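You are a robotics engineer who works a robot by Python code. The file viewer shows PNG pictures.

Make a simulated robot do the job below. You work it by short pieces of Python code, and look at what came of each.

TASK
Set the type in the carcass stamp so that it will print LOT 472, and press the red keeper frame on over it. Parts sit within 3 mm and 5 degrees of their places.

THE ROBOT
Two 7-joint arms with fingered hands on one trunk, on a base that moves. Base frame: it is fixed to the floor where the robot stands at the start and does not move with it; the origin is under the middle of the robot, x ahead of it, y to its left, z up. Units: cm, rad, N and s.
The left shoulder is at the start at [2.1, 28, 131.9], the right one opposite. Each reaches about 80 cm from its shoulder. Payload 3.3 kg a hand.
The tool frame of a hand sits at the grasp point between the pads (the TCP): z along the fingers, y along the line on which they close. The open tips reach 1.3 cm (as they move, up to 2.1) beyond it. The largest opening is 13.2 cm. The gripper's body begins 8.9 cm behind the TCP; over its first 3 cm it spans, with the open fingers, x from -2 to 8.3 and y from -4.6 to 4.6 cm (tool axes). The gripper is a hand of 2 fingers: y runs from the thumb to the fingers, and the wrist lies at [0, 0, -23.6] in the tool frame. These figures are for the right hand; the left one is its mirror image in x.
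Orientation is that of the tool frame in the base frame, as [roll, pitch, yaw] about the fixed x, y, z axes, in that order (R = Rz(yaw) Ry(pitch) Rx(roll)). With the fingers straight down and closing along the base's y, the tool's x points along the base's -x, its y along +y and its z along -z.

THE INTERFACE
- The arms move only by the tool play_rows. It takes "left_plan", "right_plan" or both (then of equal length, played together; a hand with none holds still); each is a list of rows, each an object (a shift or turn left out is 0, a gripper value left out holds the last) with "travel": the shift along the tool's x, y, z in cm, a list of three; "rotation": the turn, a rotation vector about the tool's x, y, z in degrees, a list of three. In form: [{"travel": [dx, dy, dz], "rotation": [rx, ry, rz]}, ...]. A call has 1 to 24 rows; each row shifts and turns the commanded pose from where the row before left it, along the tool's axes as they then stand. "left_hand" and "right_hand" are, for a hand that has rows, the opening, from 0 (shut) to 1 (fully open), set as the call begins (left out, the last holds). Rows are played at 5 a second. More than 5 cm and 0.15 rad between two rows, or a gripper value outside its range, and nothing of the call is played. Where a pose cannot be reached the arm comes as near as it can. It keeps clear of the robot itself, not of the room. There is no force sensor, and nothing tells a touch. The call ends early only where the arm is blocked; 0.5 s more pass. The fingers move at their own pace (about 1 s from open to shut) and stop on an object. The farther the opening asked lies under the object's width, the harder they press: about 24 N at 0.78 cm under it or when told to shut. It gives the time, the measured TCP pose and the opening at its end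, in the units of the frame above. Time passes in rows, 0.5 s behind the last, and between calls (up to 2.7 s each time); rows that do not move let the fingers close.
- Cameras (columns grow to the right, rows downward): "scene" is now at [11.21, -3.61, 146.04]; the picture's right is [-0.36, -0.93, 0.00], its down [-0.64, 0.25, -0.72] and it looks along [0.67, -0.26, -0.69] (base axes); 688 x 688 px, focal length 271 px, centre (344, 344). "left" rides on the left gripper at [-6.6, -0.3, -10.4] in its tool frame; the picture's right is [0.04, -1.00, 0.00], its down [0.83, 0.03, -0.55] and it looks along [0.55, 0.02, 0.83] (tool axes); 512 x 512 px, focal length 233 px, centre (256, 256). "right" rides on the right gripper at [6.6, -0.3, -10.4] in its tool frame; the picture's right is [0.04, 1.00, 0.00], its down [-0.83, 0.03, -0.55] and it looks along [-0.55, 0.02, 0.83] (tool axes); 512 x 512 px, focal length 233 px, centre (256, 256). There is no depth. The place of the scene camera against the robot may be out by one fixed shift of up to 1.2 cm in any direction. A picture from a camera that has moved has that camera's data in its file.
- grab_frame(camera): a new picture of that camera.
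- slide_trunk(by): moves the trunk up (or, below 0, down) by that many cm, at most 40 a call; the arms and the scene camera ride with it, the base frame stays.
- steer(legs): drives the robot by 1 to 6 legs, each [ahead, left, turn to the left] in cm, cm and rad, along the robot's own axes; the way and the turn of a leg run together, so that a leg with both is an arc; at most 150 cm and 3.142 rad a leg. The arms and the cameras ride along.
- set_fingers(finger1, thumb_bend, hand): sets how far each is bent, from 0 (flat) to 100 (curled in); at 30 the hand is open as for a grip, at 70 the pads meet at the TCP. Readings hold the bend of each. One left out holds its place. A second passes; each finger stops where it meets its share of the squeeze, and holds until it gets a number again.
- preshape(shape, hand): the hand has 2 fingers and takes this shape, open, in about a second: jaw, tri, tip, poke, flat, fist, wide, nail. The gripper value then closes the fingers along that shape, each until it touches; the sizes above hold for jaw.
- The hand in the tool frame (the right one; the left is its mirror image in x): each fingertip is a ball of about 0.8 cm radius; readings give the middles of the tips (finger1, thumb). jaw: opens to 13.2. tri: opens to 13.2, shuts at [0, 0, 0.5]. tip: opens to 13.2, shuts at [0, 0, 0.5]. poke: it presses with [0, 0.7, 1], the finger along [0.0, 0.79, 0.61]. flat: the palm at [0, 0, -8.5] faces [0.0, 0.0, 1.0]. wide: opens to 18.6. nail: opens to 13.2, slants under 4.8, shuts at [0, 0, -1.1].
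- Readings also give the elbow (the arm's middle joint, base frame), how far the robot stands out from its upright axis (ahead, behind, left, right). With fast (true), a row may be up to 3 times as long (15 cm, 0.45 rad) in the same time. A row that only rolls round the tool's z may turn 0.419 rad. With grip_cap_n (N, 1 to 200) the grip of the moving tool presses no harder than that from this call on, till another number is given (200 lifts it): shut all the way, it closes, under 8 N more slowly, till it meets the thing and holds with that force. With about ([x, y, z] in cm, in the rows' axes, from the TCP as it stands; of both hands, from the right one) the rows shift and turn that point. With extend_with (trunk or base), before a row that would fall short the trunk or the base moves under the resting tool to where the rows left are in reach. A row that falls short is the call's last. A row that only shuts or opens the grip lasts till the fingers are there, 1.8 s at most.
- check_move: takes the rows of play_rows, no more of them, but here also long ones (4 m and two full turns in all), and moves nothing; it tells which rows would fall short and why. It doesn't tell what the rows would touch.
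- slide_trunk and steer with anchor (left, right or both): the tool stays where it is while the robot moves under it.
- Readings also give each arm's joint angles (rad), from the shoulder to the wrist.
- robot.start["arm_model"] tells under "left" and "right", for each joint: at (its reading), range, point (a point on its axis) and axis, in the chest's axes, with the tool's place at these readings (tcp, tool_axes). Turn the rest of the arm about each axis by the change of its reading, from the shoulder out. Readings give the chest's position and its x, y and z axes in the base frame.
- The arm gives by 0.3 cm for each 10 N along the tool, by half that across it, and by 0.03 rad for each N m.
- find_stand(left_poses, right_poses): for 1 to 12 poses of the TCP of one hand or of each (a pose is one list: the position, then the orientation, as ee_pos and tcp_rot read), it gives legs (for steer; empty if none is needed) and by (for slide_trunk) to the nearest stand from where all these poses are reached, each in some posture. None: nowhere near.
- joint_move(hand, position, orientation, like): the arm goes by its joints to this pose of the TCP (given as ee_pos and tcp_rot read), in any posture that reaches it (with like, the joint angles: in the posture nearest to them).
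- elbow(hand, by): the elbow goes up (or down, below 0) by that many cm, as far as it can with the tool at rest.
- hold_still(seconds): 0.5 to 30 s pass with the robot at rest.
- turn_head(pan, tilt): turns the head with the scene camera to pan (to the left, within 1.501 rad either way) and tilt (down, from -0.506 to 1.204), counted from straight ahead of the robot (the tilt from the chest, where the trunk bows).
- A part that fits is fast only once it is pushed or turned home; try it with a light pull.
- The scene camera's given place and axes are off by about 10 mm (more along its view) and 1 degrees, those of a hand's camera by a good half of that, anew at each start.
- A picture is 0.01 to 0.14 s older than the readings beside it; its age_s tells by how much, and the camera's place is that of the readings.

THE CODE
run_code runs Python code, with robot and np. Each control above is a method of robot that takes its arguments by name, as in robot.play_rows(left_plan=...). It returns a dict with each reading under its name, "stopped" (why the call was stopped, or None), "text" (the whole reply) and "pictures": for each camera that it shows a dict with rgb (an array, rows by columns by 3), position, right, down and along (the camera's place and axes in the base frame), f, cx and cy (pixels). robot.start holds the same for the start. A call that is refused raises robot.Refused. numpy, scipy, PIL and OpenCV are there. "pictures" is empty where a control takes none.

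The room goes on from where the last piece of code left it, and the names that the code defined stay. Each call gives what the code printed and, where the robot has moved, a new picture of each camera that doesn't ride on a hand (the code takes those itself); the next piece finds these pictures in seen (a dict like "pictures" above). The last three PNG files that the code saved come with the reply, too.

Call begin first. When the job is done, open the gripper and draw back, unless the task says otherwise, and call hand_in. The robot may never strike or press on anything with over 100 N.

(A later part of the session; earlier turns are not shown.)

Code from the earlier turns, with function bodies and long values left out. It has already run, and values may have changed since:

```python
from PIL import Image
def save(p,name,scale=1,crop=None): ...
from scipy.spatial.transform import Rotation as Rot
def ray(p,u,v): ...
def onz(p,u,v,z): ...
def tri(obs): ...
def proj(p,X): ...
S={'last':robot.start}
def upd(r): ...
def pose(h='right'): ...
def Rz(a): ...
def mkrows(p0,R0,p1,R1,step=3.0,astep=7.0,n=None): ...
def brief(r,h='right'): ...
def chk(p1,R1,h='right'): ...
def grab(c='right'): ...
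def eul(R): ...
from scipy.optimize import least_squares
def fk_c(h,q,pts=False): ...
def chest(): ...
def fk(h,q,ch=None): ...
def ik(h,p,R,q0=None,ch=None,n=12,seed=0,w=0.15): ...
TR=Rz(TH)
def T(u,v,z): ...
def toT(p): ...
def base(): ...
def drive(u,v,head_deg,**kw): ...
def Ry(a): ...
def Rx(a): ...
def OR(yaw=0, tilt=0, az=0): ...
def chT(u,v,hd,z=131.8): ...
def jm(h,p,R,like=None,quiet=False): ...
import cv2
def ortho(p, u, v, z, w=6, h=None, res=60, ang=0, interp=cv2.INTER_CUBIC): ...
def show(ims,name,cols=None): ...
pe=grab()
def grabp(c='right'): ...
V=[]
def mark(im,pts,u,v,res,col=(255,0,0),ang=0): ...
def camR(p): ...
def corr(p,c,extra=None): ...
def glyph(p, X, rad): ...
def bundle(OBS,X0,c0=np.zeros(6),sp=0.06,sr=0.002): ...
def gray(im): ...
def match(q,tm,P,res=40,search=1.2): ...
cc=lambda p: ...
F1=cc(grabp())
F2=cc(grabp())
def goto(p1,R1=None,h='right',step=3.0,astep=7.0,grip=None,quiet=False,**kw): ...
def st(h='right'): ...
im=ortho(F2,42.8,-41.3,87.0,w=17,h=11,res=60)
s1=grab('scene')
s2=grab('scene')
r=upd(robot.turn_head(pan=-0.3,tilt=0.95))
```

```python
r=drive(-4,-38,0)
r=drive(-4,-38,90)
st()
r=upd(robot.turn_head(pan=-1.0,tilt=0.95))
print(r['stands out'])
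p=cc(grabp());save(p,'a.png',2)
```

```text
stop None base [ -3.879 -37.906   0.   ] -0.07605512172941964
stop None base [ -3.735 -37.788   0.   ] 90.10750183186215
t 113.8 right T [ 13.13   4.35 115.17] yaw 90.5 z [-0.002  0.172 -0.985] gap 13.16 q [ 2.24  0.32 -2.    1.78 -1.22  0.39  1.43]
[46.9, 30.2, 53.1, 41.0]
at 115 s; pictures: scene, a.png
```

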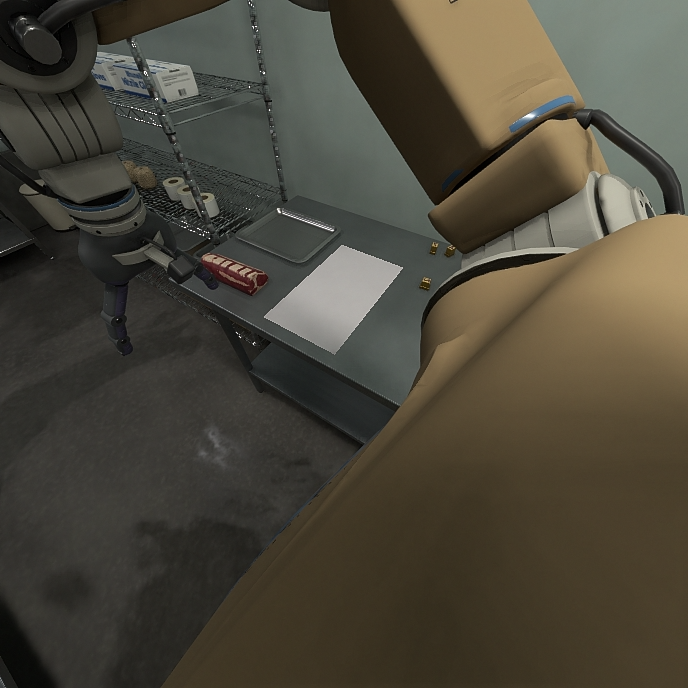

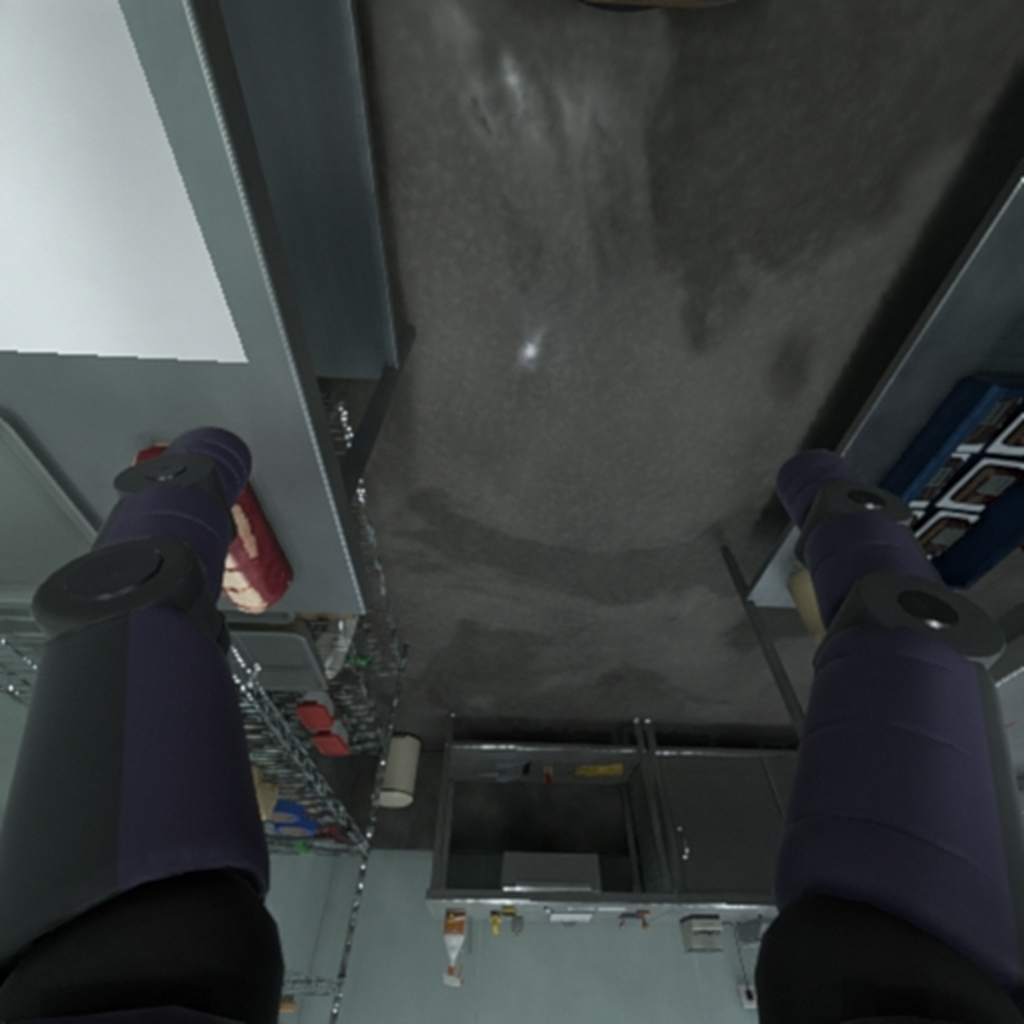

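```python
print('leg foot',toT(onz(p,207,163,0)),'edge',toT(onz(p,181,306,86.1)),toT(onz(p,96,0,86.1)))
for z in(15,20,25): print(z,toT(onz(p,200,183,z)),toT(onz(p,177,0,z)))
r=chk(T(45,0,115),OR(60,0))
r=chk(T(62,-18,112),OR(6,0))
```

```text
leg foot [38.939 47.231  0.   ] edge [32.819 53.33  86.1  ] [31.848 -4.961 86.1  ]
15 [40.381 51.338 15.   ] [ 40.135 -10.206  15.   ]
20 [39.155 48.861 20.   ] [38.921 -9.863 20.   ]
25 [37.93  46.384 25.   ] [37.706 -9.52  25.   ]
every row is in reach
right fingertips at the last pose, as now bent (base frame): [[36.4, 13.0, 114.5], [50.7, 9.0, 114.5]]
right hand would fall short: row 4, 5, 6 (row 4: joint 3, 5 at its end (1 is at the shoulder); short by 5.6 cm and 0.157 rad; another posture of the arm reaches the last pose; with extend_with the robot looks for a place from which the rows are in reach)
right fingertips at the last pose, as now bent (base frame): [[61.9, 4.8, 111.5], [67.1, -9.2, 111.5]]
at 115 s; pictures: scene
```

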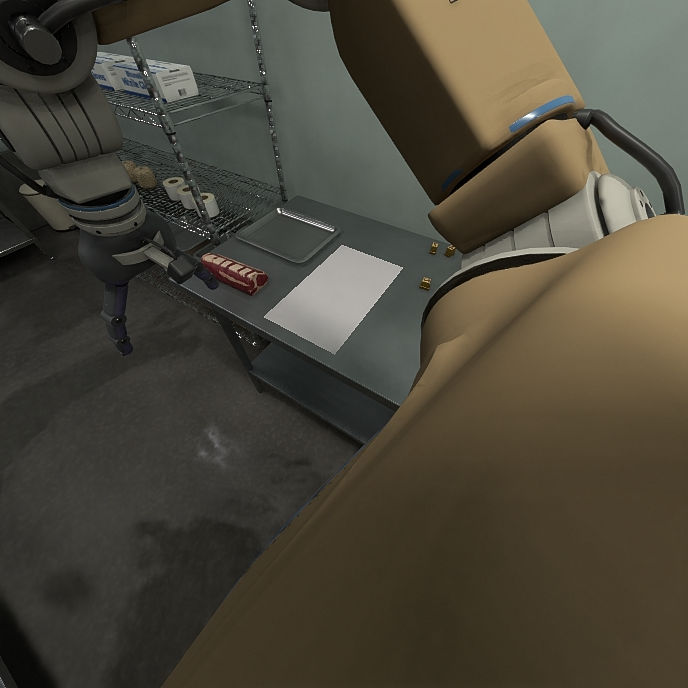

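```python
r=drive(8,-40,90)
for z in (131.8,122):
  ch=chT(8,-40,90,z)
  for n,P,R in [('2',(72.2,-18.2,88.5),OR(6,0)),('2up',(72.2,-18.2,100),OR(6,0)),('7',(91,-13.7,88.5),OR(9,30,9)),('4',(92.3,-19.1,88.5),OR(-27,25,-27)),('st',(56,-14,88.5),OR(45,30,45))]:
    s=ik('right',T(*P),R,ch=ch,n=7)
    print(z,n);[print('    ',x[0],x[1],np.round(x[2],2)) for x in s[:4] if x[0]<1.5]
```

```text
stop None base [  7.724 -39.925   0.   ] 90.39398072942755
131.8 2
     0.0 0.2 [-0.95  1.84 -0.06  1.41 -0.57  0.29  1.6 ]
131.8 2up
     0.0 0.55 [-0.23  2.02 -0.56  1.61 -0.76  0.41  1.6 ]
     0.0 0.54 [2.07 0.59 2.03 1.6  0.8  0.39 2.36]
131.8 7
     0.0 0.75 [ 0.25  0.77  0.7   0.79 -0.19 -1.05 -0.83]
     0.0 0.68 [ 0.54  0.63  0.96  0.71  0.48 -0.94 -1.75]
     0.54 0.0 [ 0.91  0.98 -1.25  0.03 -0.75 -0.02  0.49]
131.8 4
131.8 st
     0.0 0.31 [-0.38  0.1   0.61  2.21 -0.79 -1.38 -0.45]
122 2
     0.0 0.6 [-0.27  1.97 -0.52  1.59 -0.76  0.37  1.59]
     0.0 0.51 [2.01 0.61 2.06 1.58 0.81 0.36 2.37]
122 2up
122 7
     0.0 0.68 [ 0.22  0.87  0.83  1.04 -0.64 -1.33 -0.49]
     0.0 0.65 [ 0.57  0.68  0.79  0.98  0.81 -1.26 -2.  ]
     0.0 0.19 [-0.96  1.93 -0.05  1.06 -0.57  0.12  1.43]
122 4
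     0.01 0.17 [ 1.46  1.01  2.22  0.37  0.82  0.68 -2.84]
     0.0 0.08 [1.73 0.95 2.48 0.74 0.18 0.71 2.8 ]
122 st
     0.01 0.02 [-0.87  2.19  0.08  2.5  -0.89 -0.85  1.98]
     0.0 0.02 [-0.36  0.28  0.34  2.49  0.32 -1.79 -1.24]
     0.02 0.0 [ 0.93 -0.4   2.03  2.51 -1.47 -1.73 -1.49]
at 117 s; pictures: scene
```

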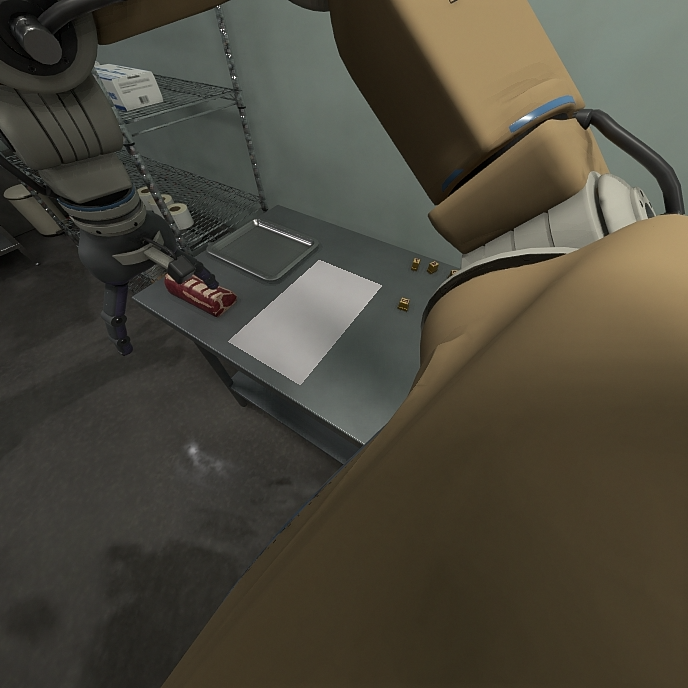

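```python
st()
r=goto(T(50,14,118),OR(70,35,70))
r=chk(T(80,5,116),OR(40,55,40))
r=goto(T(80,5,116),OR(40,55,40))
P,R=pose()
for s in ik('right',P,R,n=8): print(s)
```

```text
t 117.0 right T [ 25.07   2.26 115.14] yaw 90.7 z [-0.006  0.173 -0.985] gap 13.16 q [ 2.24  0.32 -1.99  1.78 -1.22  0.39  1.43]
t 120.1 right T [ 49.81  14.01 117.94] yaw 70.1 z [ 0.195  0.543 -0.817] gap 13.16 q [ 2.29  0.78 -2.22  1.66 -1.15 -0.09  1.16]
every row is in reach
right fingertips at the last pose, as now bent (base frame): [[70.5, 29.4, 115.8], [82.6, 20.7, 115.9]]
t 122.8 right T [ 80.04   4.87 116.21] yaw 39.6 z [ 0.631  0.52  -0.576] gap 13.16 q [ 2.23  1.45 -2.16  1.58 -1.01 -0.7   0.78]
(np.float64(0.0), np.float64(0.62), array([-0.447,  1.951,  0.173,  1.6  , -0.799, -0.522,  1.034]))
(np.float64(0.0), np.float64(0.59), array([ 0.491,  0.698,  0.602,  1.611, -0.721, -1.414, -0.684]))
(np.float64(0.0), np.float64(0.58), array([ 0.554,  0.553,  0.445,  1.637,  0.497, -1.432, -1.8  ]))
(np.float64(0.0), np.float64(0.39), array([ 1.349,  1.451, -1.156,  1.549, -1.073, -0.772,  0.678]))
(np.float64(10.12), np.float64(0.0), array([ 1.807,  0.73 , -1.882,  0.035, -1.018, -0.032,  0.217]))
(np.float64(31.65), np.float64(0.0), array([ 2.366,  0.153, -2.566,  2.513, -1.466, -0.156, -3.002]))
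(np.float64(59.78), np.float64(0.0), array([ 2.533,  0.321, -0.716,  2.513, -0.001,  2.007, -1.351]))
at 123 s; pictures: scene
```

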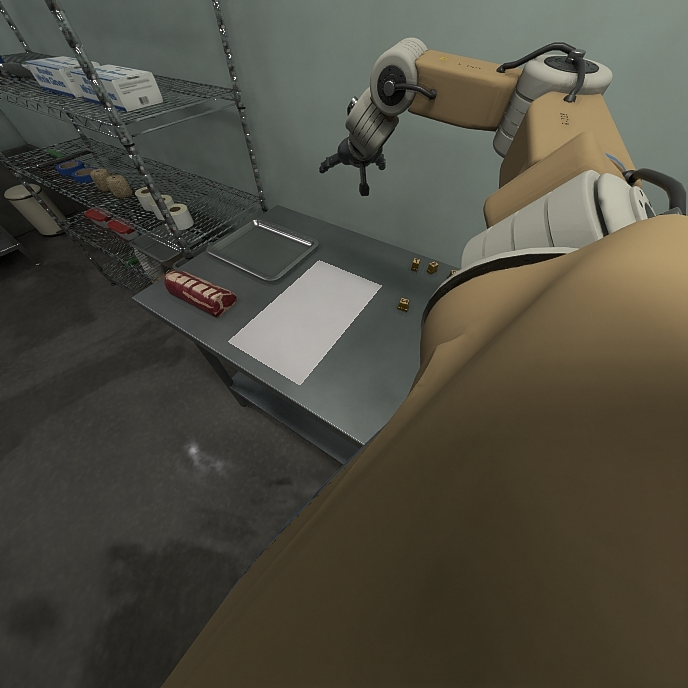

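```python
P,R=pose()
r=jm('right',P,R,[-0.3,1.9,0.0,1.6,-0.8,-0.52,1.0]);st()
r=chk(T(72,-18,100),OR(6,0))
r=chk(T(88,-13.7,93),OR(9,30,9))
```

```text
t 127.0 stop None right [76.26, 24.76, 116.05] [-3.13, 0.956, -2.19] gap 13.16 q [-0.394, 1.99, 0.084, 1.621, -0.773, -0.497, 1.072]
t 127.0 right T [ 80.02   5.02 116.05] yaw 39.6 z [ 0.632  0.518 -0.577] gap 13.16 q [-0.39  1.99  0.08  1.62 -0.77 -0.5   1.07]
every row is in reach
right fingertips at the last pose, as now bent (base frame): [[71.7, 7.3, 99.6], [76.9, -6.7, 99.6]]
every row is in reach
right fingertips at the last pose, as now bent (base frame): [[85.9, 15.4, 92.7], [91.9, 1.8, 92.6]]
at 127 s; pictures: scene
```

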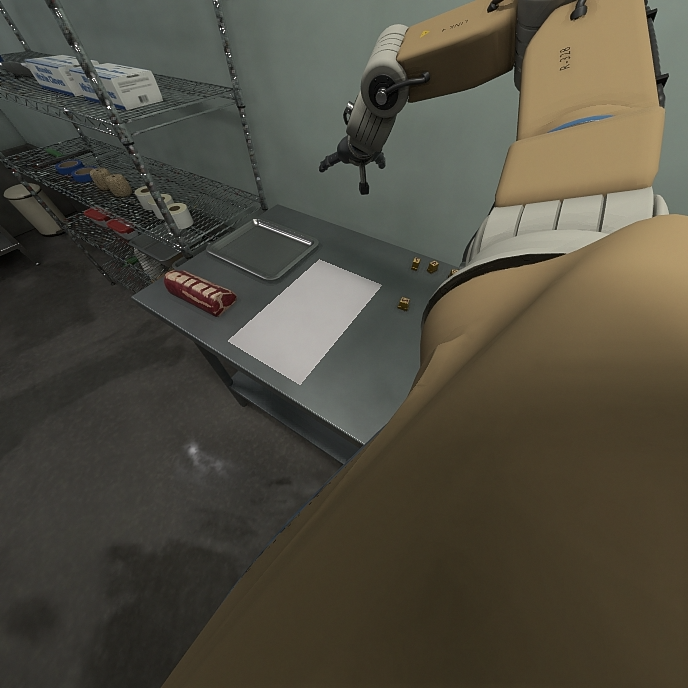

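```python
r=upd(robot.slide_trunk(by=-8));st();print(r['chest position'],r['chest axes'])
def look(P,R,grip=None):
    goto(T(*P),R,grip=grip);upd(robot.hold_still(seconds=0.5));return cc(grabp())
W=[]
W.append(look((75,-18,98),OR(6,0),grip=0.45))
W.append(look((72.2,-18.2,93),OR(6,0)))
W.append(look((72.2,-18.2,93),OR(60,0)))
W.append(look((69,-18.2,93),OR(6,0)))
show([np.asarray(w['rgb']) for w in W],'a.png',2)
show([ortho(w,72.2,-18.2,89.03,w=6,res=60) for w in W],'b.png')
```

```text
t 128.6 right T [ 80.03   4.87 108.34] yaw 39.7 z [ 0.631  0.519 -0.577] gap 13.16 q [-0.39  1.89  0.21  1.62 -0.86 -0.55  0.98]
[17.65, -35.88, 123.83] [[-0.2526, 0.9674, -0.0185], [-0.9676, -0.2527, 0.0012], [-0.0035, 0.0182, 0.9998]]
t 131.1 right T [ 74.94 -17.96  97.82] yaw 5.9 z [-0.006  0.007 -1.   ] gap 5.9 q [ 0.06  1.95 -0.48  1.43 -1.2   0.44  1.31]
t 132.4 right T [ 72.22 -18.22  92.94] yaw 6.0 z [ 0.    -0.005 -1.   ] gap 5.9 q [ 0.16  1.86 -0.59  1.58 -1.13  0.28  1.44]
t 135.1 right T [ 72.5  -18.29  93.1 ] yaw 60.2 z [-0.002 -0.    -1.   ] gap 5.9 q [ 0.    1.96 -0.61  1.61 -0.94  0.37  0.56]
t 137.5 right T [ 68.76 -18.18  93.02] yaw 5.5 z [ 0.002 -0.    -1.   ] gap 5.9 q [ 0.22  1.89 -0.64  1.76 -1.1   0.23  1.59]
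at 138 s; pictures: scene, a.png, b.png
```

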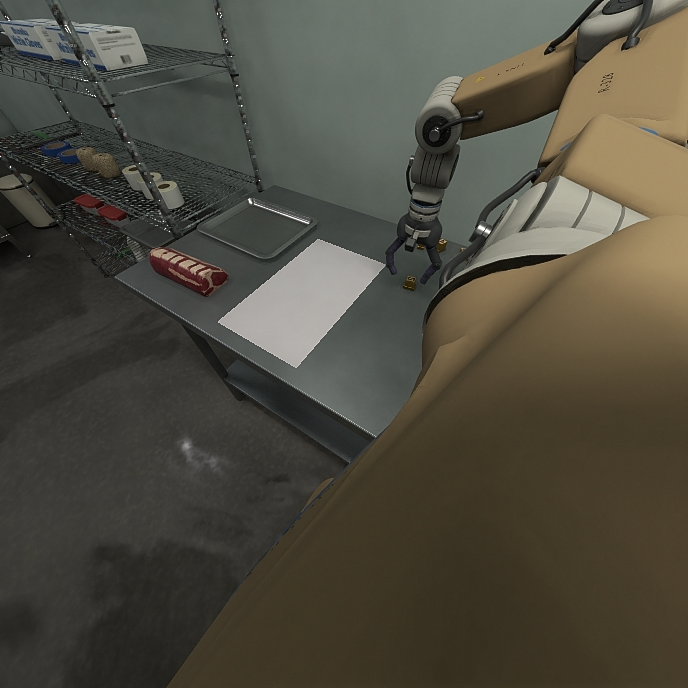

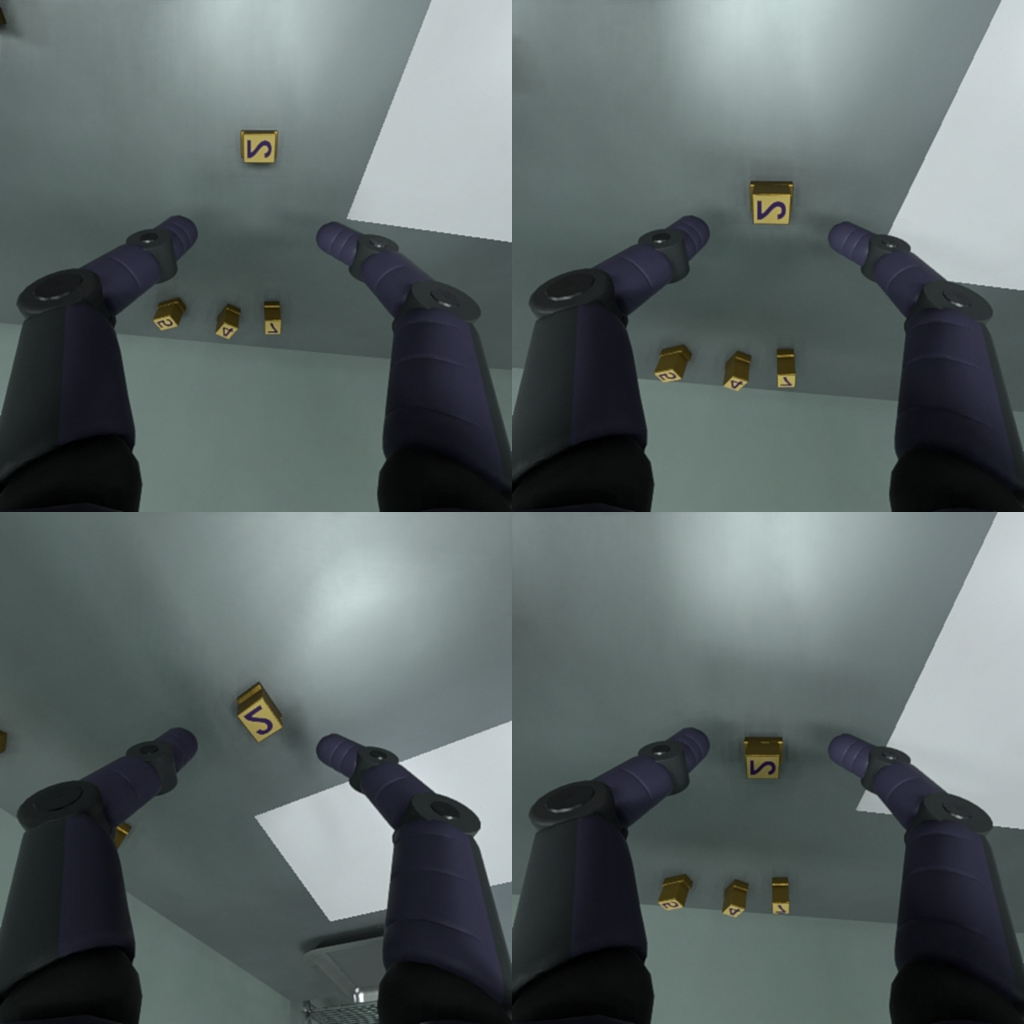

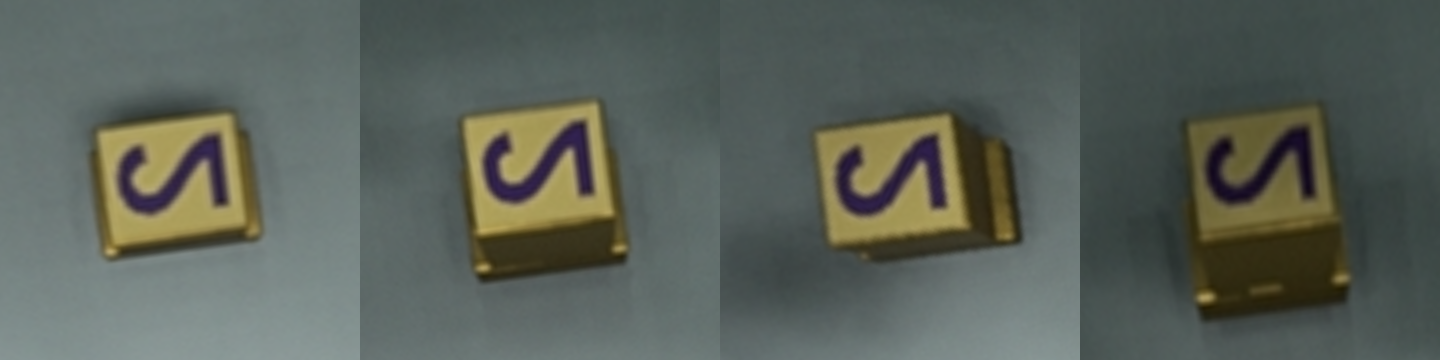

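```python
from scipy.ndimage import map_coordinates
def chan(p,kind):
    im=np.asarray(p['rgb']).astype(np.float32)
    if kind=='face': return im[...,0]-0.35*im[...,2]
    if kind=='yel': return (im[...,0]+im[...,1])/2-im[...,2]
    if kind=='red': return im[...,0]-im[...,1]
    if kind=='R': return im[...,0]
    if kind=='lum': return im.mean(-1)
def projs(p,X):
    d=np.asarray(X)-p['position'];z=d@p['along']
    return np.stack([p['cx']+p['f']*(d@p['right'])/z,p['cy']+p['f']*(d@p['down'])/z],-1)
def edgepts(p,ch,A,B,out,rng=4,n=9,t0=.15,t1=.85,sign=-1,minG=6):
    # A,B 3D ends; out = 3D outward direction; sign -1: the channel falls going outward
    ts=np.linspace(t0,t1,n);X=A+np.outer(ts,B-A);c=projs(p,X)
    a,b=projs(p,A),projs(p,B);d=(b-a)/np.linalg.norm(b-a);nn=np.array([-d[1],d[0]])
    if (projs(p,(A+B)/2+0.1*out)-projs(p,(A+B)/2))@nn<0: nn=-nn
    s=np.arange(-rng-1,rng+1.01,.25);res=[]
    for k in range(n):
        if not(6<c[k,0]<506 and 6<c[k,1]<506): continue
        pr_=0
        for o in(-1,0,1):
            q=c[k]+o*d+np.outer(s,nn)-.5;pr_=pr_+map_coordinates(ch,[q[:,1],q[:,0]],order=1)/3
        g=sign*(pr_[8:]-pr_[:-8])/2;ss=s[4:-4];j=np.argmax(g)
        if g[j]<minG or j in(0,len(g)-1): continue
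        lo,hi=max(0,j-5),min(len(g),j+6);w=np.clip(g[lo:hi]-.6*g[j],0,None)
        res.append(c[k]+nn*(w@ss[lo:hi])/w.sum())
    return np.array(res).reshape(-1,2)
def linedist(p,A,B,pts):
    a,b=projs(p,A),projs(p,B);d=(b-a)/np.linalg.norm(b-a);return (pts-a)@np.array([-d[1],d[0]])
def rect(c,ang,L,Wd,Rm=None):
    # L along the direction ang (table frame, from +u), Wd across
    Rm=TR@Rz(ang) if Rm is None else Rm;e1,e2=Rm[:,0],Rm[:,1]
    P=[c+sa*L/2*e1+sb*Wd/2*e2 for sa,sb in((1,1),(1,-1),(-1,-1),(-1,1))]
    return [(P[i],P[(i+1)%4],o) for i,o in enumerate((e1,-e2,-e1,e2))]
def fitface(views,u,v,z,ang,L=2.3,Wd=1.9,free='uvza',kind='face',rngs=(6,3,2),verbose=True):
    par=dict(u=u,v=v,z=z,a=ang,L=L,W=Wd);chs=[chan(p,kind) for p in views]
    mk=lambda q:rect(T(q['u'],q['v'],q['z']),q['a'],q['L'],q['W'])
    for rg in rngs:
        E=[[edgepts(p,ch,*e,rng=rg) for e in mk(par)] for p,ch in zip(views,chs)]
        def f(x):
            q=dict(par);q.update(zip(free,x));es=mk(q)
            return np.concatenate([linedist(p,es[k][0],es[k][1],E[i][k]) for i,p in enumerate(views) for k in range(4)])
        o=least_squares(f,[par[k] for k in free],loss='soft_l1',f_scale=.7);par.update(zip(free,o.x))
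    if verbose: print({k:round(float(x),2) for k,x in par.items()},'rms %.2f'%np.sqrt(np.mean(o.fun**2)),'n',len(o.fun))
    return par
f2=fitface(W,72.4,-18.1,89.2,97,free='uvzaLW')
for w in W: fitface([w],f2['u'],f2['v'],f2['z'],f2['a'],f2['L'],f2['W'],free='uvaLW')
# foot corners, from the near side plane
for w,pts in [(W[1],[(118,282),(269,262),(117,268),(268,247)]),(W[3],[(118,322),(269,302),(117,298),(269,279)])]:
    q=fitface([w],f2['u'],f2['v'],f2['z'],f2['a'],f2['L'],f2['W'],free='uva',verbose=False)
    Rm=TR@Rz(q['a']);c=T(q['u'],q['v'],q['z'])
    for x,y in pts:
        Pp=T(72.2+(180-y)/60,-18.2+(180-x)/60,89.03);o=w['position'];d=Pp-o;n=Rm[:,1]
        t=((c+n*f2['W']/2-o)@n)/(d@n);print(Rm.T@(o+t*d-c))
```

```text
{'u': 72.18, 'v': -18.17, 'z': 89.35, 'a': 98.02, 'L': 2.23, 'W': 1.89} rms 0.81 n 143
{'u': 72.17, 'v': -18.07, 'z': 89.35, 'a': 97.93, 'L': 2.25, 'W': 1.91} rms 0.12 n 36
{'u': 72.27, 'v': -18.18, 'z': 89.35, 'a': 97.74, 'L': 2.23, 'W': 1.91} rms 0.14 n 36
{'u': 72.15, 'v': -18.16, 'z': 89.35, 'a': 97.93, 'L': 2.24, 'W': 1.86} rms 0.09 n 36
{'u': 72.11, 'v': -18.22, 'z': 89.35, 'a': 97.33, 'L': 2.2, 'W': 1.95} rms 0.07 n 36
[ 1.476  0.945 -2.736]
[-1.508  0.945 -2.784]
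[ 1.369  0.945 -1.798]
[-1.441  0.945 -1.778]
[ 1.506  0.945 -2.746]
[-1.476  0.945 -2.724]
[ 1.404  0.945 -1.827]
[-1.43   0.945 -1.848]
at 138 s; pictures: none, as the robot has not moved
```

```python
allv=[cc(v) for v in V]+W
CT=np.mean([v['R'].T@(v['position']-v['tcp']) for v in allv],0)
CR=Rot.from_matrix([v['R'].T@camR(v) for v in allv]).mean().as_matrix()
print(CT,np.std([v['R'].T@(v['position']-v['tcp']) for v in allv],0),CR)
def toolof(p):
    R=camR(p)@CR.T;return p['position']-R@CT,R
def intool(p):
    q=dict(p);q.update(position=CT,right=CR[:,0],down=CR[:,1],along=CR[:,2]);return q
def overlay(p,segs=(),balls=(),crop=(156,130,356,290),sc=6):
    im=np.array(Image.fromarray(np.asarray(p['rgb']).astype(np.uint8)).crop(crop).resize(((crop[2]-crop[0])*sc,(crop[3]-crop[1])*sc),Image.BICUBIC))
    g=lambda X:tuple(int(round(a)) for a in (projs(p,np.array(X))-crop[:2])*sc)
    for s in segs: cv2.line(im,g(s[0]),g(s[1]),s[2] if len(s)>2 and isinstance(s[2],tuple) else (0,255,0),1,cv2.LINE_AA)
    for c,rad in balls:
        d=np.array(c)-p['position'];dn=d/np.linalg.norm(d);a=np.cross(dn,[0.3,0.5,0.8]);a/=np.linalg.norm(a);b=np.cross(dn,a)
        for t in np.linspace(0,2*np.pi,40): cv2.circle(im,g(c+rad*(a*np.cos(t)+b*np.sin(t))),1,(255,255,0),-1)
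    return im
r=goto(T(72.2,-18.2,92),OR(8,0),grip=0.28)
upd(robot.hold_still(seconds=1));p=cc(grabp());ft=S['last']['right_fingertips'];print(ft)
show([overlay(intool(p),balls=[(np.array(f),0.8) for f in ft])],'a.png')
```

```text
[ 5.511 -0.197 -9.983] [0.069 0.108 0.075] [[ 0.035 -0.836 -0.548]
 [ 0.999  0.033  0.014]
 [ 0.007 -0.548  0.837]]
t 138.9 right T [ 72.29 -18.11  91.69] yaw 8.2 z [ 0.004  0.001 -1.   ] gap 3.29 q [ 0.15  1.85 -0.61  1.57 -1.09  0.27  1.4 ]
[[0.0, 2.6, 0.51], [-0.04, -2.67, 0.39]]
at 140 s; pictures: scene, a.png
```

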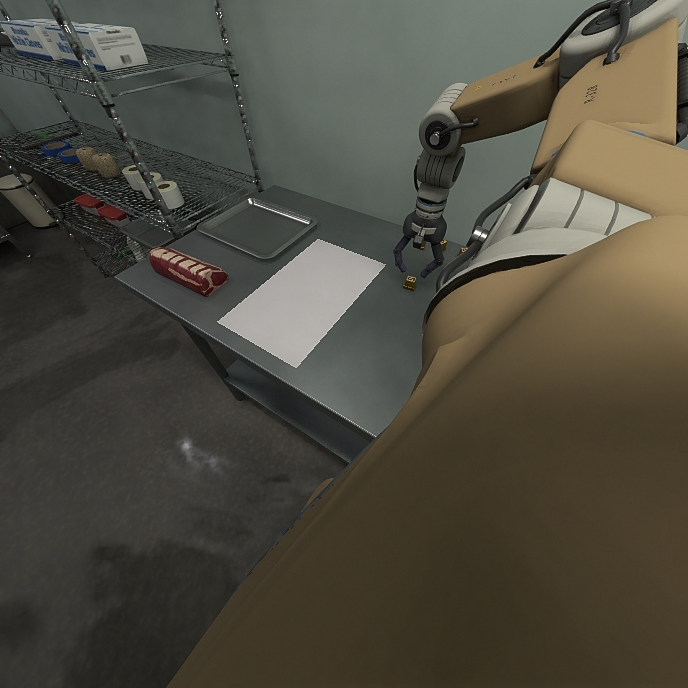

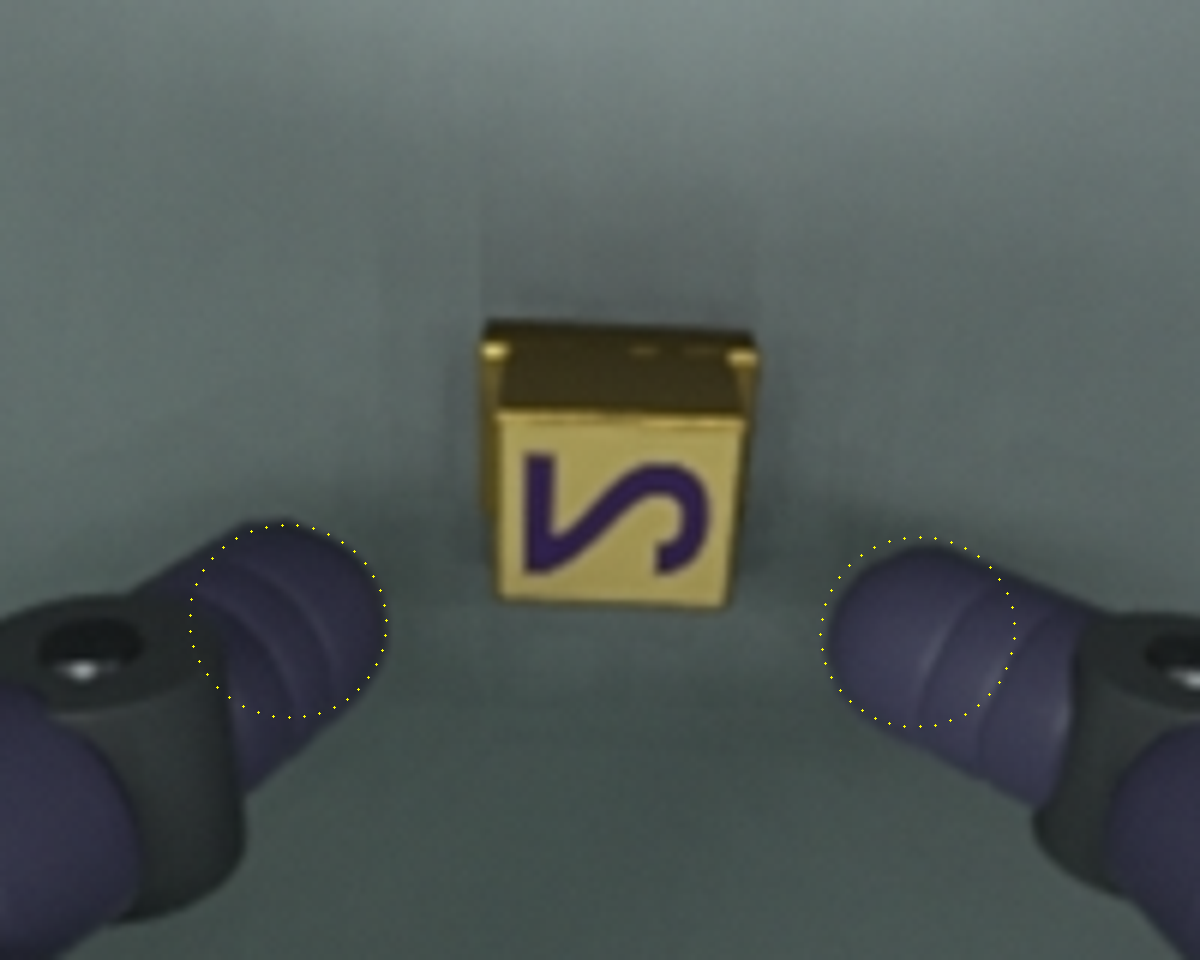

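```python
def shot(wait=0.5):
    if wait: upd(robot.hold_still(seconds=wait))
    return cc(grabp())
def play(rows,h='right',grip=None,**kw):
    a={h+'_plan':rows}
    if grip is not None: a[h+'_hand']=grip
    r=upd(robot.play_rows(**a,**kw))
    bad=[l for l in r['text'].split('\n') if 'out of reach' in l or 'blocked' in l or 'short' in l]
    if r['stopped'] or bad:
        print('PROBLEM',r['stopped'],bad);st(h);raise RuntimeError('move fell short')
    return r
def relgo(p,P1,R1,step=1.0,astep=4,**kw):
    p0,R0=toolof(p);return play(mkrows(p0,R0,P1,R1,step,astep),**kw)
def shift(d,step=1.0,**kw):
    # a shift in table axes, with no turn
    p0,R0=pose();return play(mkrows(p0,R0,p0+TR@np.array(d,float),R0,step),**kw)
def facerel(p,q):
    p0,R0=toolof(p);c=R0.T@(T(q['u'],q['v'],q['z'])-p0);e=R0.T@TR@Rz(q['a'])[:,0]
    print('face in tool',np.round(c,2),'up dir in tool',np.round(e,3),'tool',np.round(toT(p0),2));return c
q=fitface([p],f2['u'],f2['v'],f2['z'],f2['a'],2.24,1.9,free='uvza');facerel(p,q)
q=fitface([p],f2['u'],f2['v'],f2['z'],f2['a'],2.24,1.9,free='uva');facerel(p,q)
relgo(p,T(q['u'],q['v'],q['z']+0.6),OR(q['a']-90,0));p=shot()
q=fitface([p],q['u'],q['v'],q['z'],q['a'],2.24,1.9,free='uva');facerel(p,q)
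relgo(p,T(q['u'],q['v'],q['z']-0.2),OR(q['a']-90,0));p=shot()
q=fitface([p],q['u'],q['v'],q['z'],q['a'],2.24,1.9,free='uva');facerel(p,q)
q2=fitface([p],q['u'],q['v'],q['z'],q['a'],2.24,1.9,free='uvza');facerel(p,q2)
show([overlay(intool(p),balls=[(np.array(f),0.8) for f in S['last']['right_fingertips']])],'a.png')
```

```text
{'u': 72.18, 'v': -18.19, 'z': 89.46, 'a': 97.54, 'L': 2.24, 'W': 1.9} rms 0.17 n 36
face in tool [0.16 0.07 2.46] up dir in tool [-0.008  1.     0.002] tool [ 72.33 -18.24  91.93]
{'u': 72.22, 'v': -18.18, 'z': 89.35, 'a': 97.52, 'L': 2.24, 'W': 1.9} rms 0.24 n 36
face in tool [0.11 0.07 2.58] up dir in tool [-0.008  1.     0.002] tool [ 72.33 -18.24  91.93]
{'u': 72.05, 'v': -18.16, 'z': 89.35, 'a': 97.68, 'L': 2.24, 'W': 1.9} rms 0.29 n 36
face in tool [ 0.06 -0.02  0.49] up dir in tool [0.001 1.    0.001] tool [ 72.11 -18.13  89.84]
{'u': 71.96, 'v': -18.22, 'z': 89.35, 'a': 98.12, 'L': 2.24, 'W': 1.9} rms 0.34 n 36
face in tool [ 0.01 -0.1  -0.24] up dir in tool [0.009 1.    0.001] tool [ 71.96 -18.13  89.11]
{'u': 72.03, 'v': -18.21, 'z': 89.22, 'a': 98.04, 'L': 2.24, 'W': 1.9} rms 0.22 n 36
face in tool [-0.06 -0.09 -0.11] up dir in tool [0.008 1.    0.001] tool [ 71.96 -18.13  89.11]
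at 142 s; pictures: scene, a.png
```

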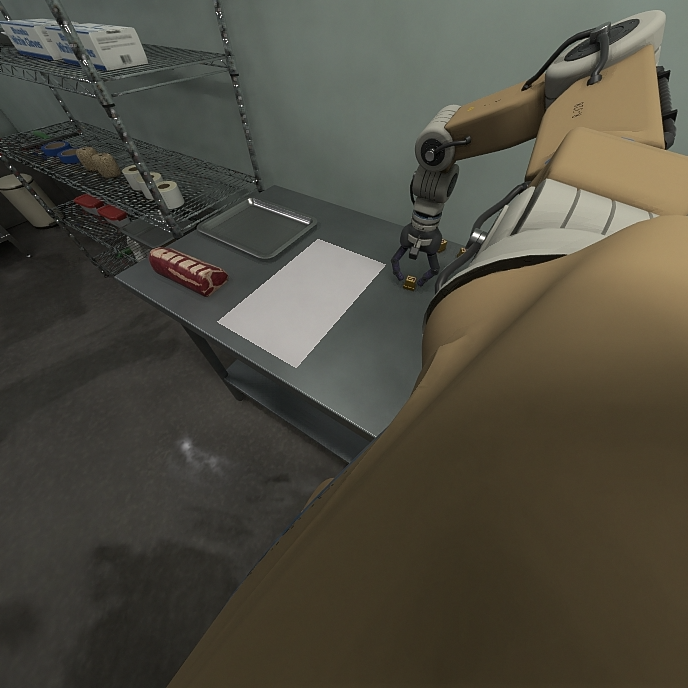

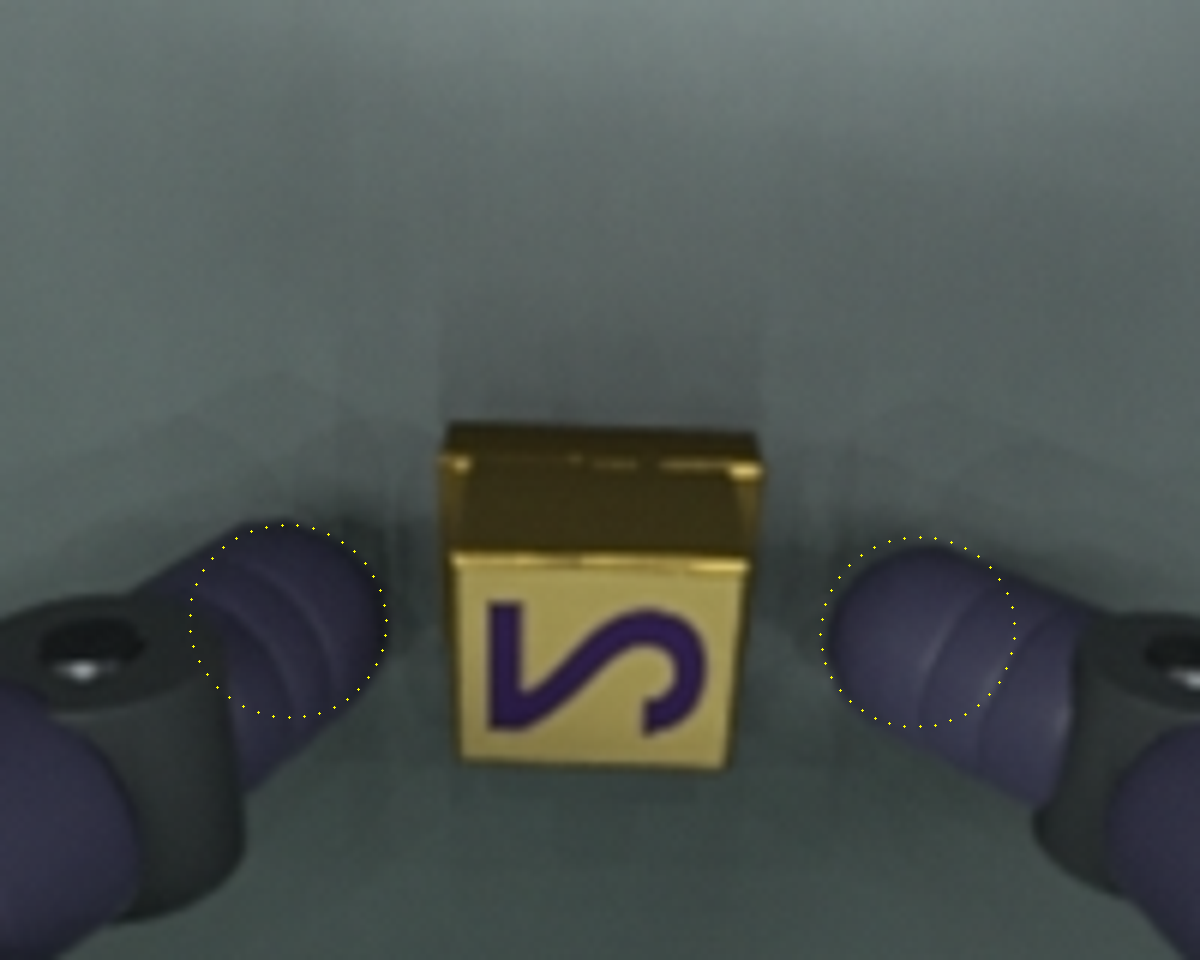

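```python
Z={'travel':[0,0,0],'rotation':[0,0,0]}
r=play([Z],grip=0,grip_cap_n=6);print(r['right_finger_gap'],r['right_fingertips'],r['t'])
r=play([Z,Z],grip=0,grip_cap_n=12);print(r['right_finger_gap'],r['right_fingertips'],r['t'])
pg=shot()
shift((0,0,2),step=0.7);pl=shot();print(S['last']['right_finger_gap'],S['last']['right_fingertips'])
def boxsegs(c,Rm):
    # type: face centre c, axes Rm (up dir, across, vertical up)
    s=[(a,b) for a,b,_ in rect(c,0,2.24,1.9,Rm)]
    for dz in (1.85,2.75): s+=[(a,b,(0,255,255)) for a,b,_ in rect(c-dz*Rm[:,2],0,2.95,1.9,Rm)[1::2]]
    return s
show([overlay(pg,crop=(176,150,336,290),sc=4),overlay(pl,crop=(176,150,336,290),sc=4)],'a.png')
```

```text
2.19 [[0.09, 1.56, 0.52], [0.04, -2.02, 0.4]] 143.5
2.17 [[0.09, 1.56, 0.52], [0.03, -1.88, 0.41]] 144.2
2.1 [[0.09, 1.56, 0.52], [0.03, -1.88, 0.41]]
at 146 s; pictures: scene, a.png
```

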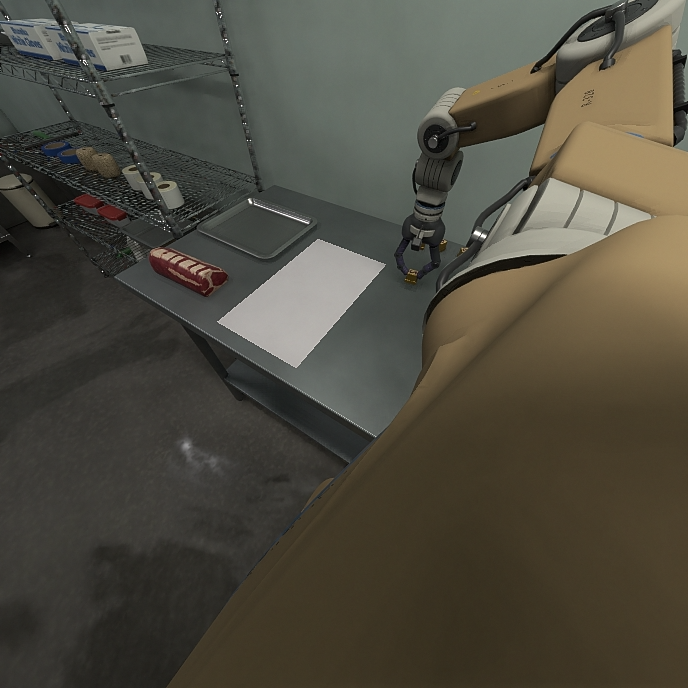

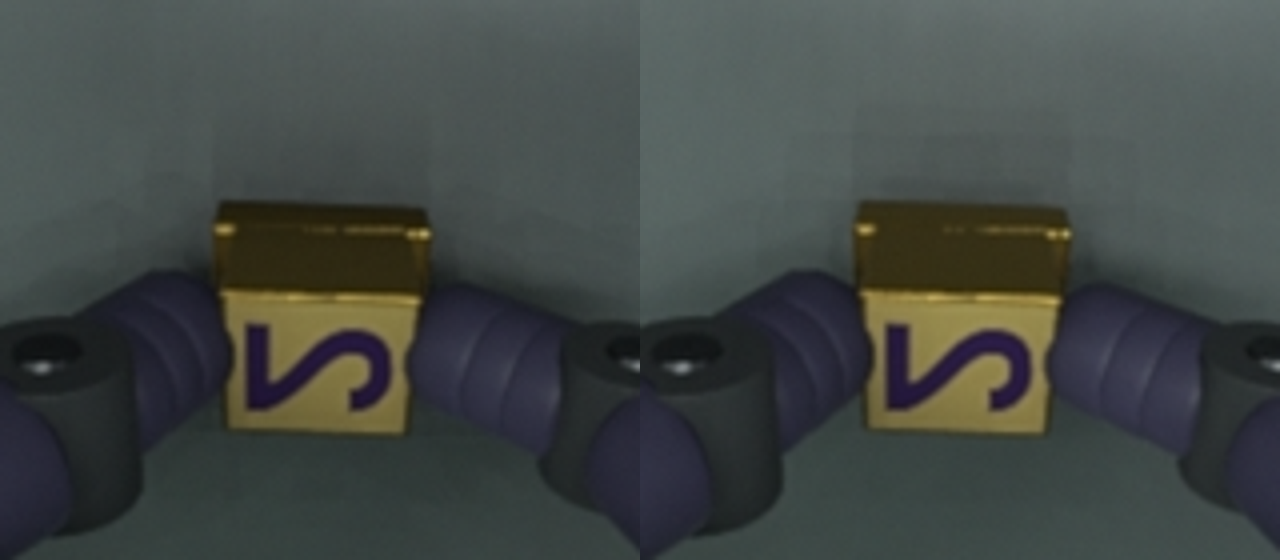

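```python
shift((0,0,2.5))
r=drive(-8,-49,90);st()
p=shot();print(toT(toolof(p)[0]))
shift((0,0,-3.8));p=shot();print(toT(toolof(p)[0]))
save(p,'a.png',2)
```

```text
stop None base [ -7.933 -48.831   0.   ] 89.47724825721824
t 149.5 right T [ 56.43 -27.67  93.72] yaw 7.0 z [-0.001 -0.003 -1.   ] gap 2.1 q [ 0.16  1.88 -0.58  1.58 -1.14  0.3   1.41]
[ 56.49  -27.649  93.838]
[ 56.427 -27.695  89.918]
at 152 s; pictures: scene, a.png
```

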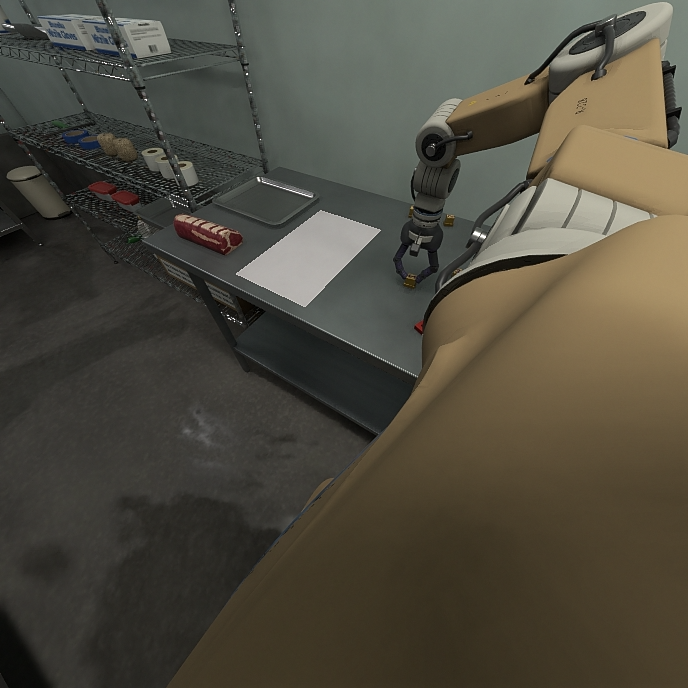

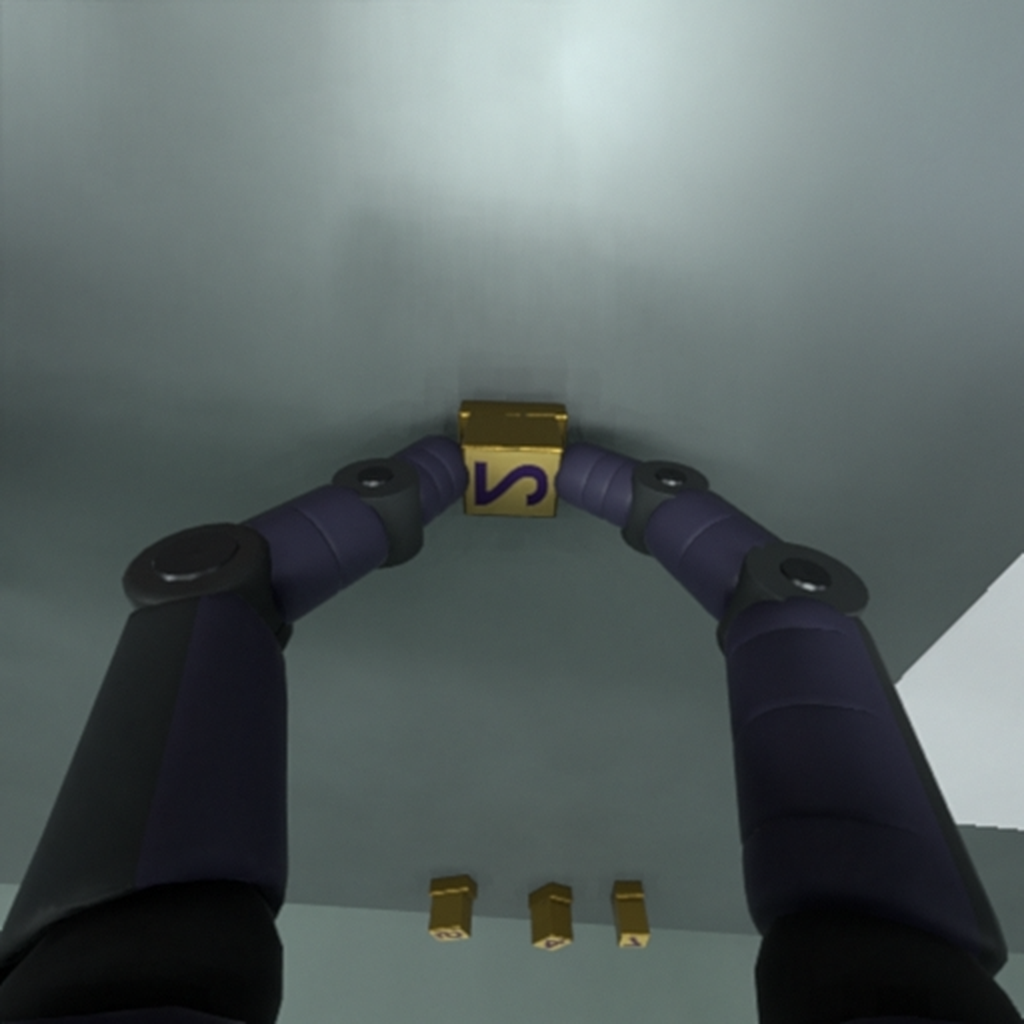

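```python
shift((0,0,-0.75),step=0.25);p0_=shot();print(toT(toolof(p0_)[0]))
r=play([Z],grip=0.28);p=shot();print(r['right_finger_gap'])
shift((0,0,4));p2=shot()
c=toT(toolof(p)[0])
q=fitface([p],c[0],c[1],89.3,97,2.24,1.9,free='uvza');facerel(p,q)
q=fitface([p2],c[0],c[1],89.3,97,2.24,1.9,free='uvza')
S2=q
show([overlay(x,crop=(176,130,336,290),sc=3) for x in (p0_,p,p2)],'a.png')
```

```text
[ 56.419 -27.674  89.214]
3.7
{'u': 56.51, 'v': -27.57, 'z': 89.28, 'a': 97.23, 'L': 2.24, 'W': 1.9} rms 0.16 n 36
face in tool [-0.11 -0.08 -0.09] up dir in tool [ 0.004  1.    -0.001] tool [ 56.39 -27.51  89.19]
{'u': 56.42, 'v': -27.73, 'z': 89.43, 'a': 97.15, 'L': 2.24, 'W': 1.9} rms 0.14 n 36
at 157 s; pictures: scene, a.png
```

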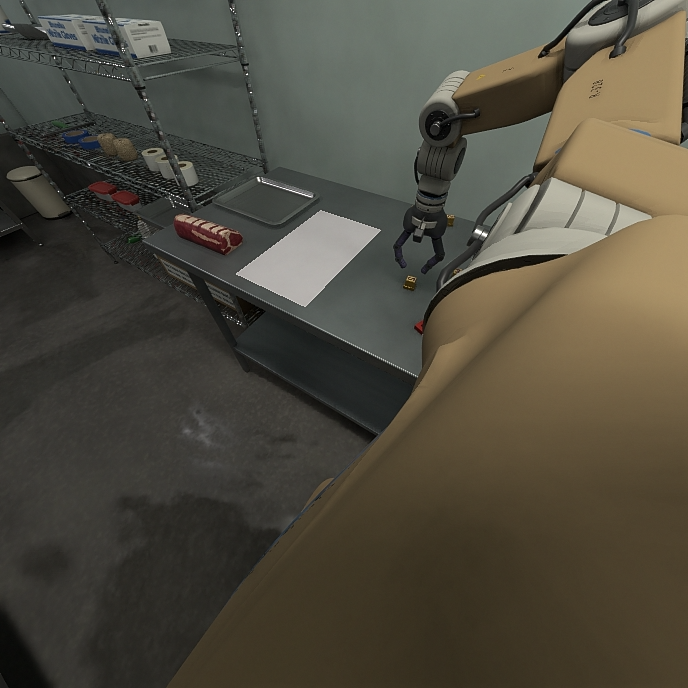

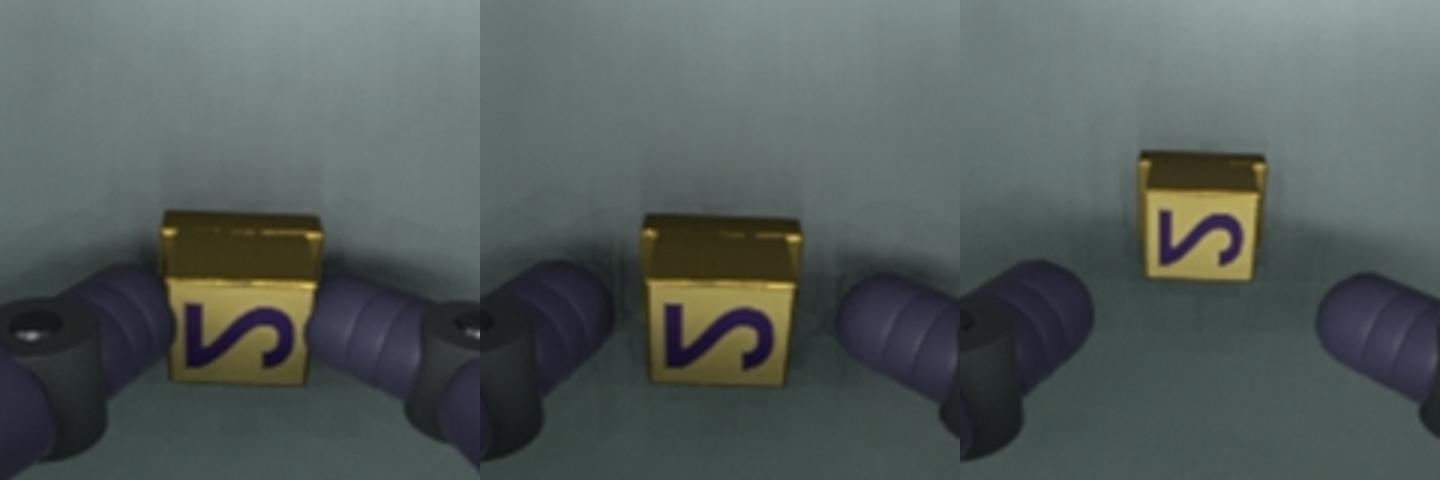

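```python
pt=intool(p)
def onx(p,u,v,x):
    o,d=ray(p,u,v);return o+d*(x-o[0])/d[0]
save(p,'b.png',4,(56,180,456,350))
shift((0,0,5),step=2)
r=drive(8,-25,90);st()
A=[look((84,-16,98),OR(0,15),grip=0.22),look((89,-16,96),OR(0,15))]
save(A[1],'a.png',2)
f7=fitface(A,91,-13.7,89.3,9,2.24,1.9);f4=fitface(A,92.3,-19.1,89.3,-27,2.24,1.9)
show([ortho(a,91.5,-19,89.3,w=20,h=16,res=35) for a in A],'c.png')
```

```text
stop None base [  8.322 -24.768   0.   ] 90.2793891704014
t 160.8 right T [71.99 -2.71 97.99] yaw 7.6 z [ 0.    -0.003 -1.   ] gap 3.7 q [ 0.19  1.96 -0.53  1.6  -1.22  0.38  1.4 ]
t 163.1 right T [ 83.89 -16.06  98.  ] yaw 0.1 z [ 0.258  0.004 -0.966] gap 2.8 q [ 0.58  2.15 -1.25  1.57 -0.88  0.23  1.27]
t 164.6 right T [ 88.76 -16.13  95.99] yaw 0.1 z [ 0.257  0.004 -0.966] gap 2.8 q [ 0.5   2.   -1.26  1.24 -0.84  0.35  1.14]
{'u': 91.37, 'v': -13.61, 'z': 88.97, 'a': 8.66, 'L': 2.24, 'W': 1.9} rms 0.87 n 66
{'u': 92.44, 'v': -18.99, 'z': 89.53, 'a': -25.36, 'L': 2.24, 'W': 1.9} rms 0.58 n 41
at 165 s; pictures: scene, b.png, a.png, c.png
```

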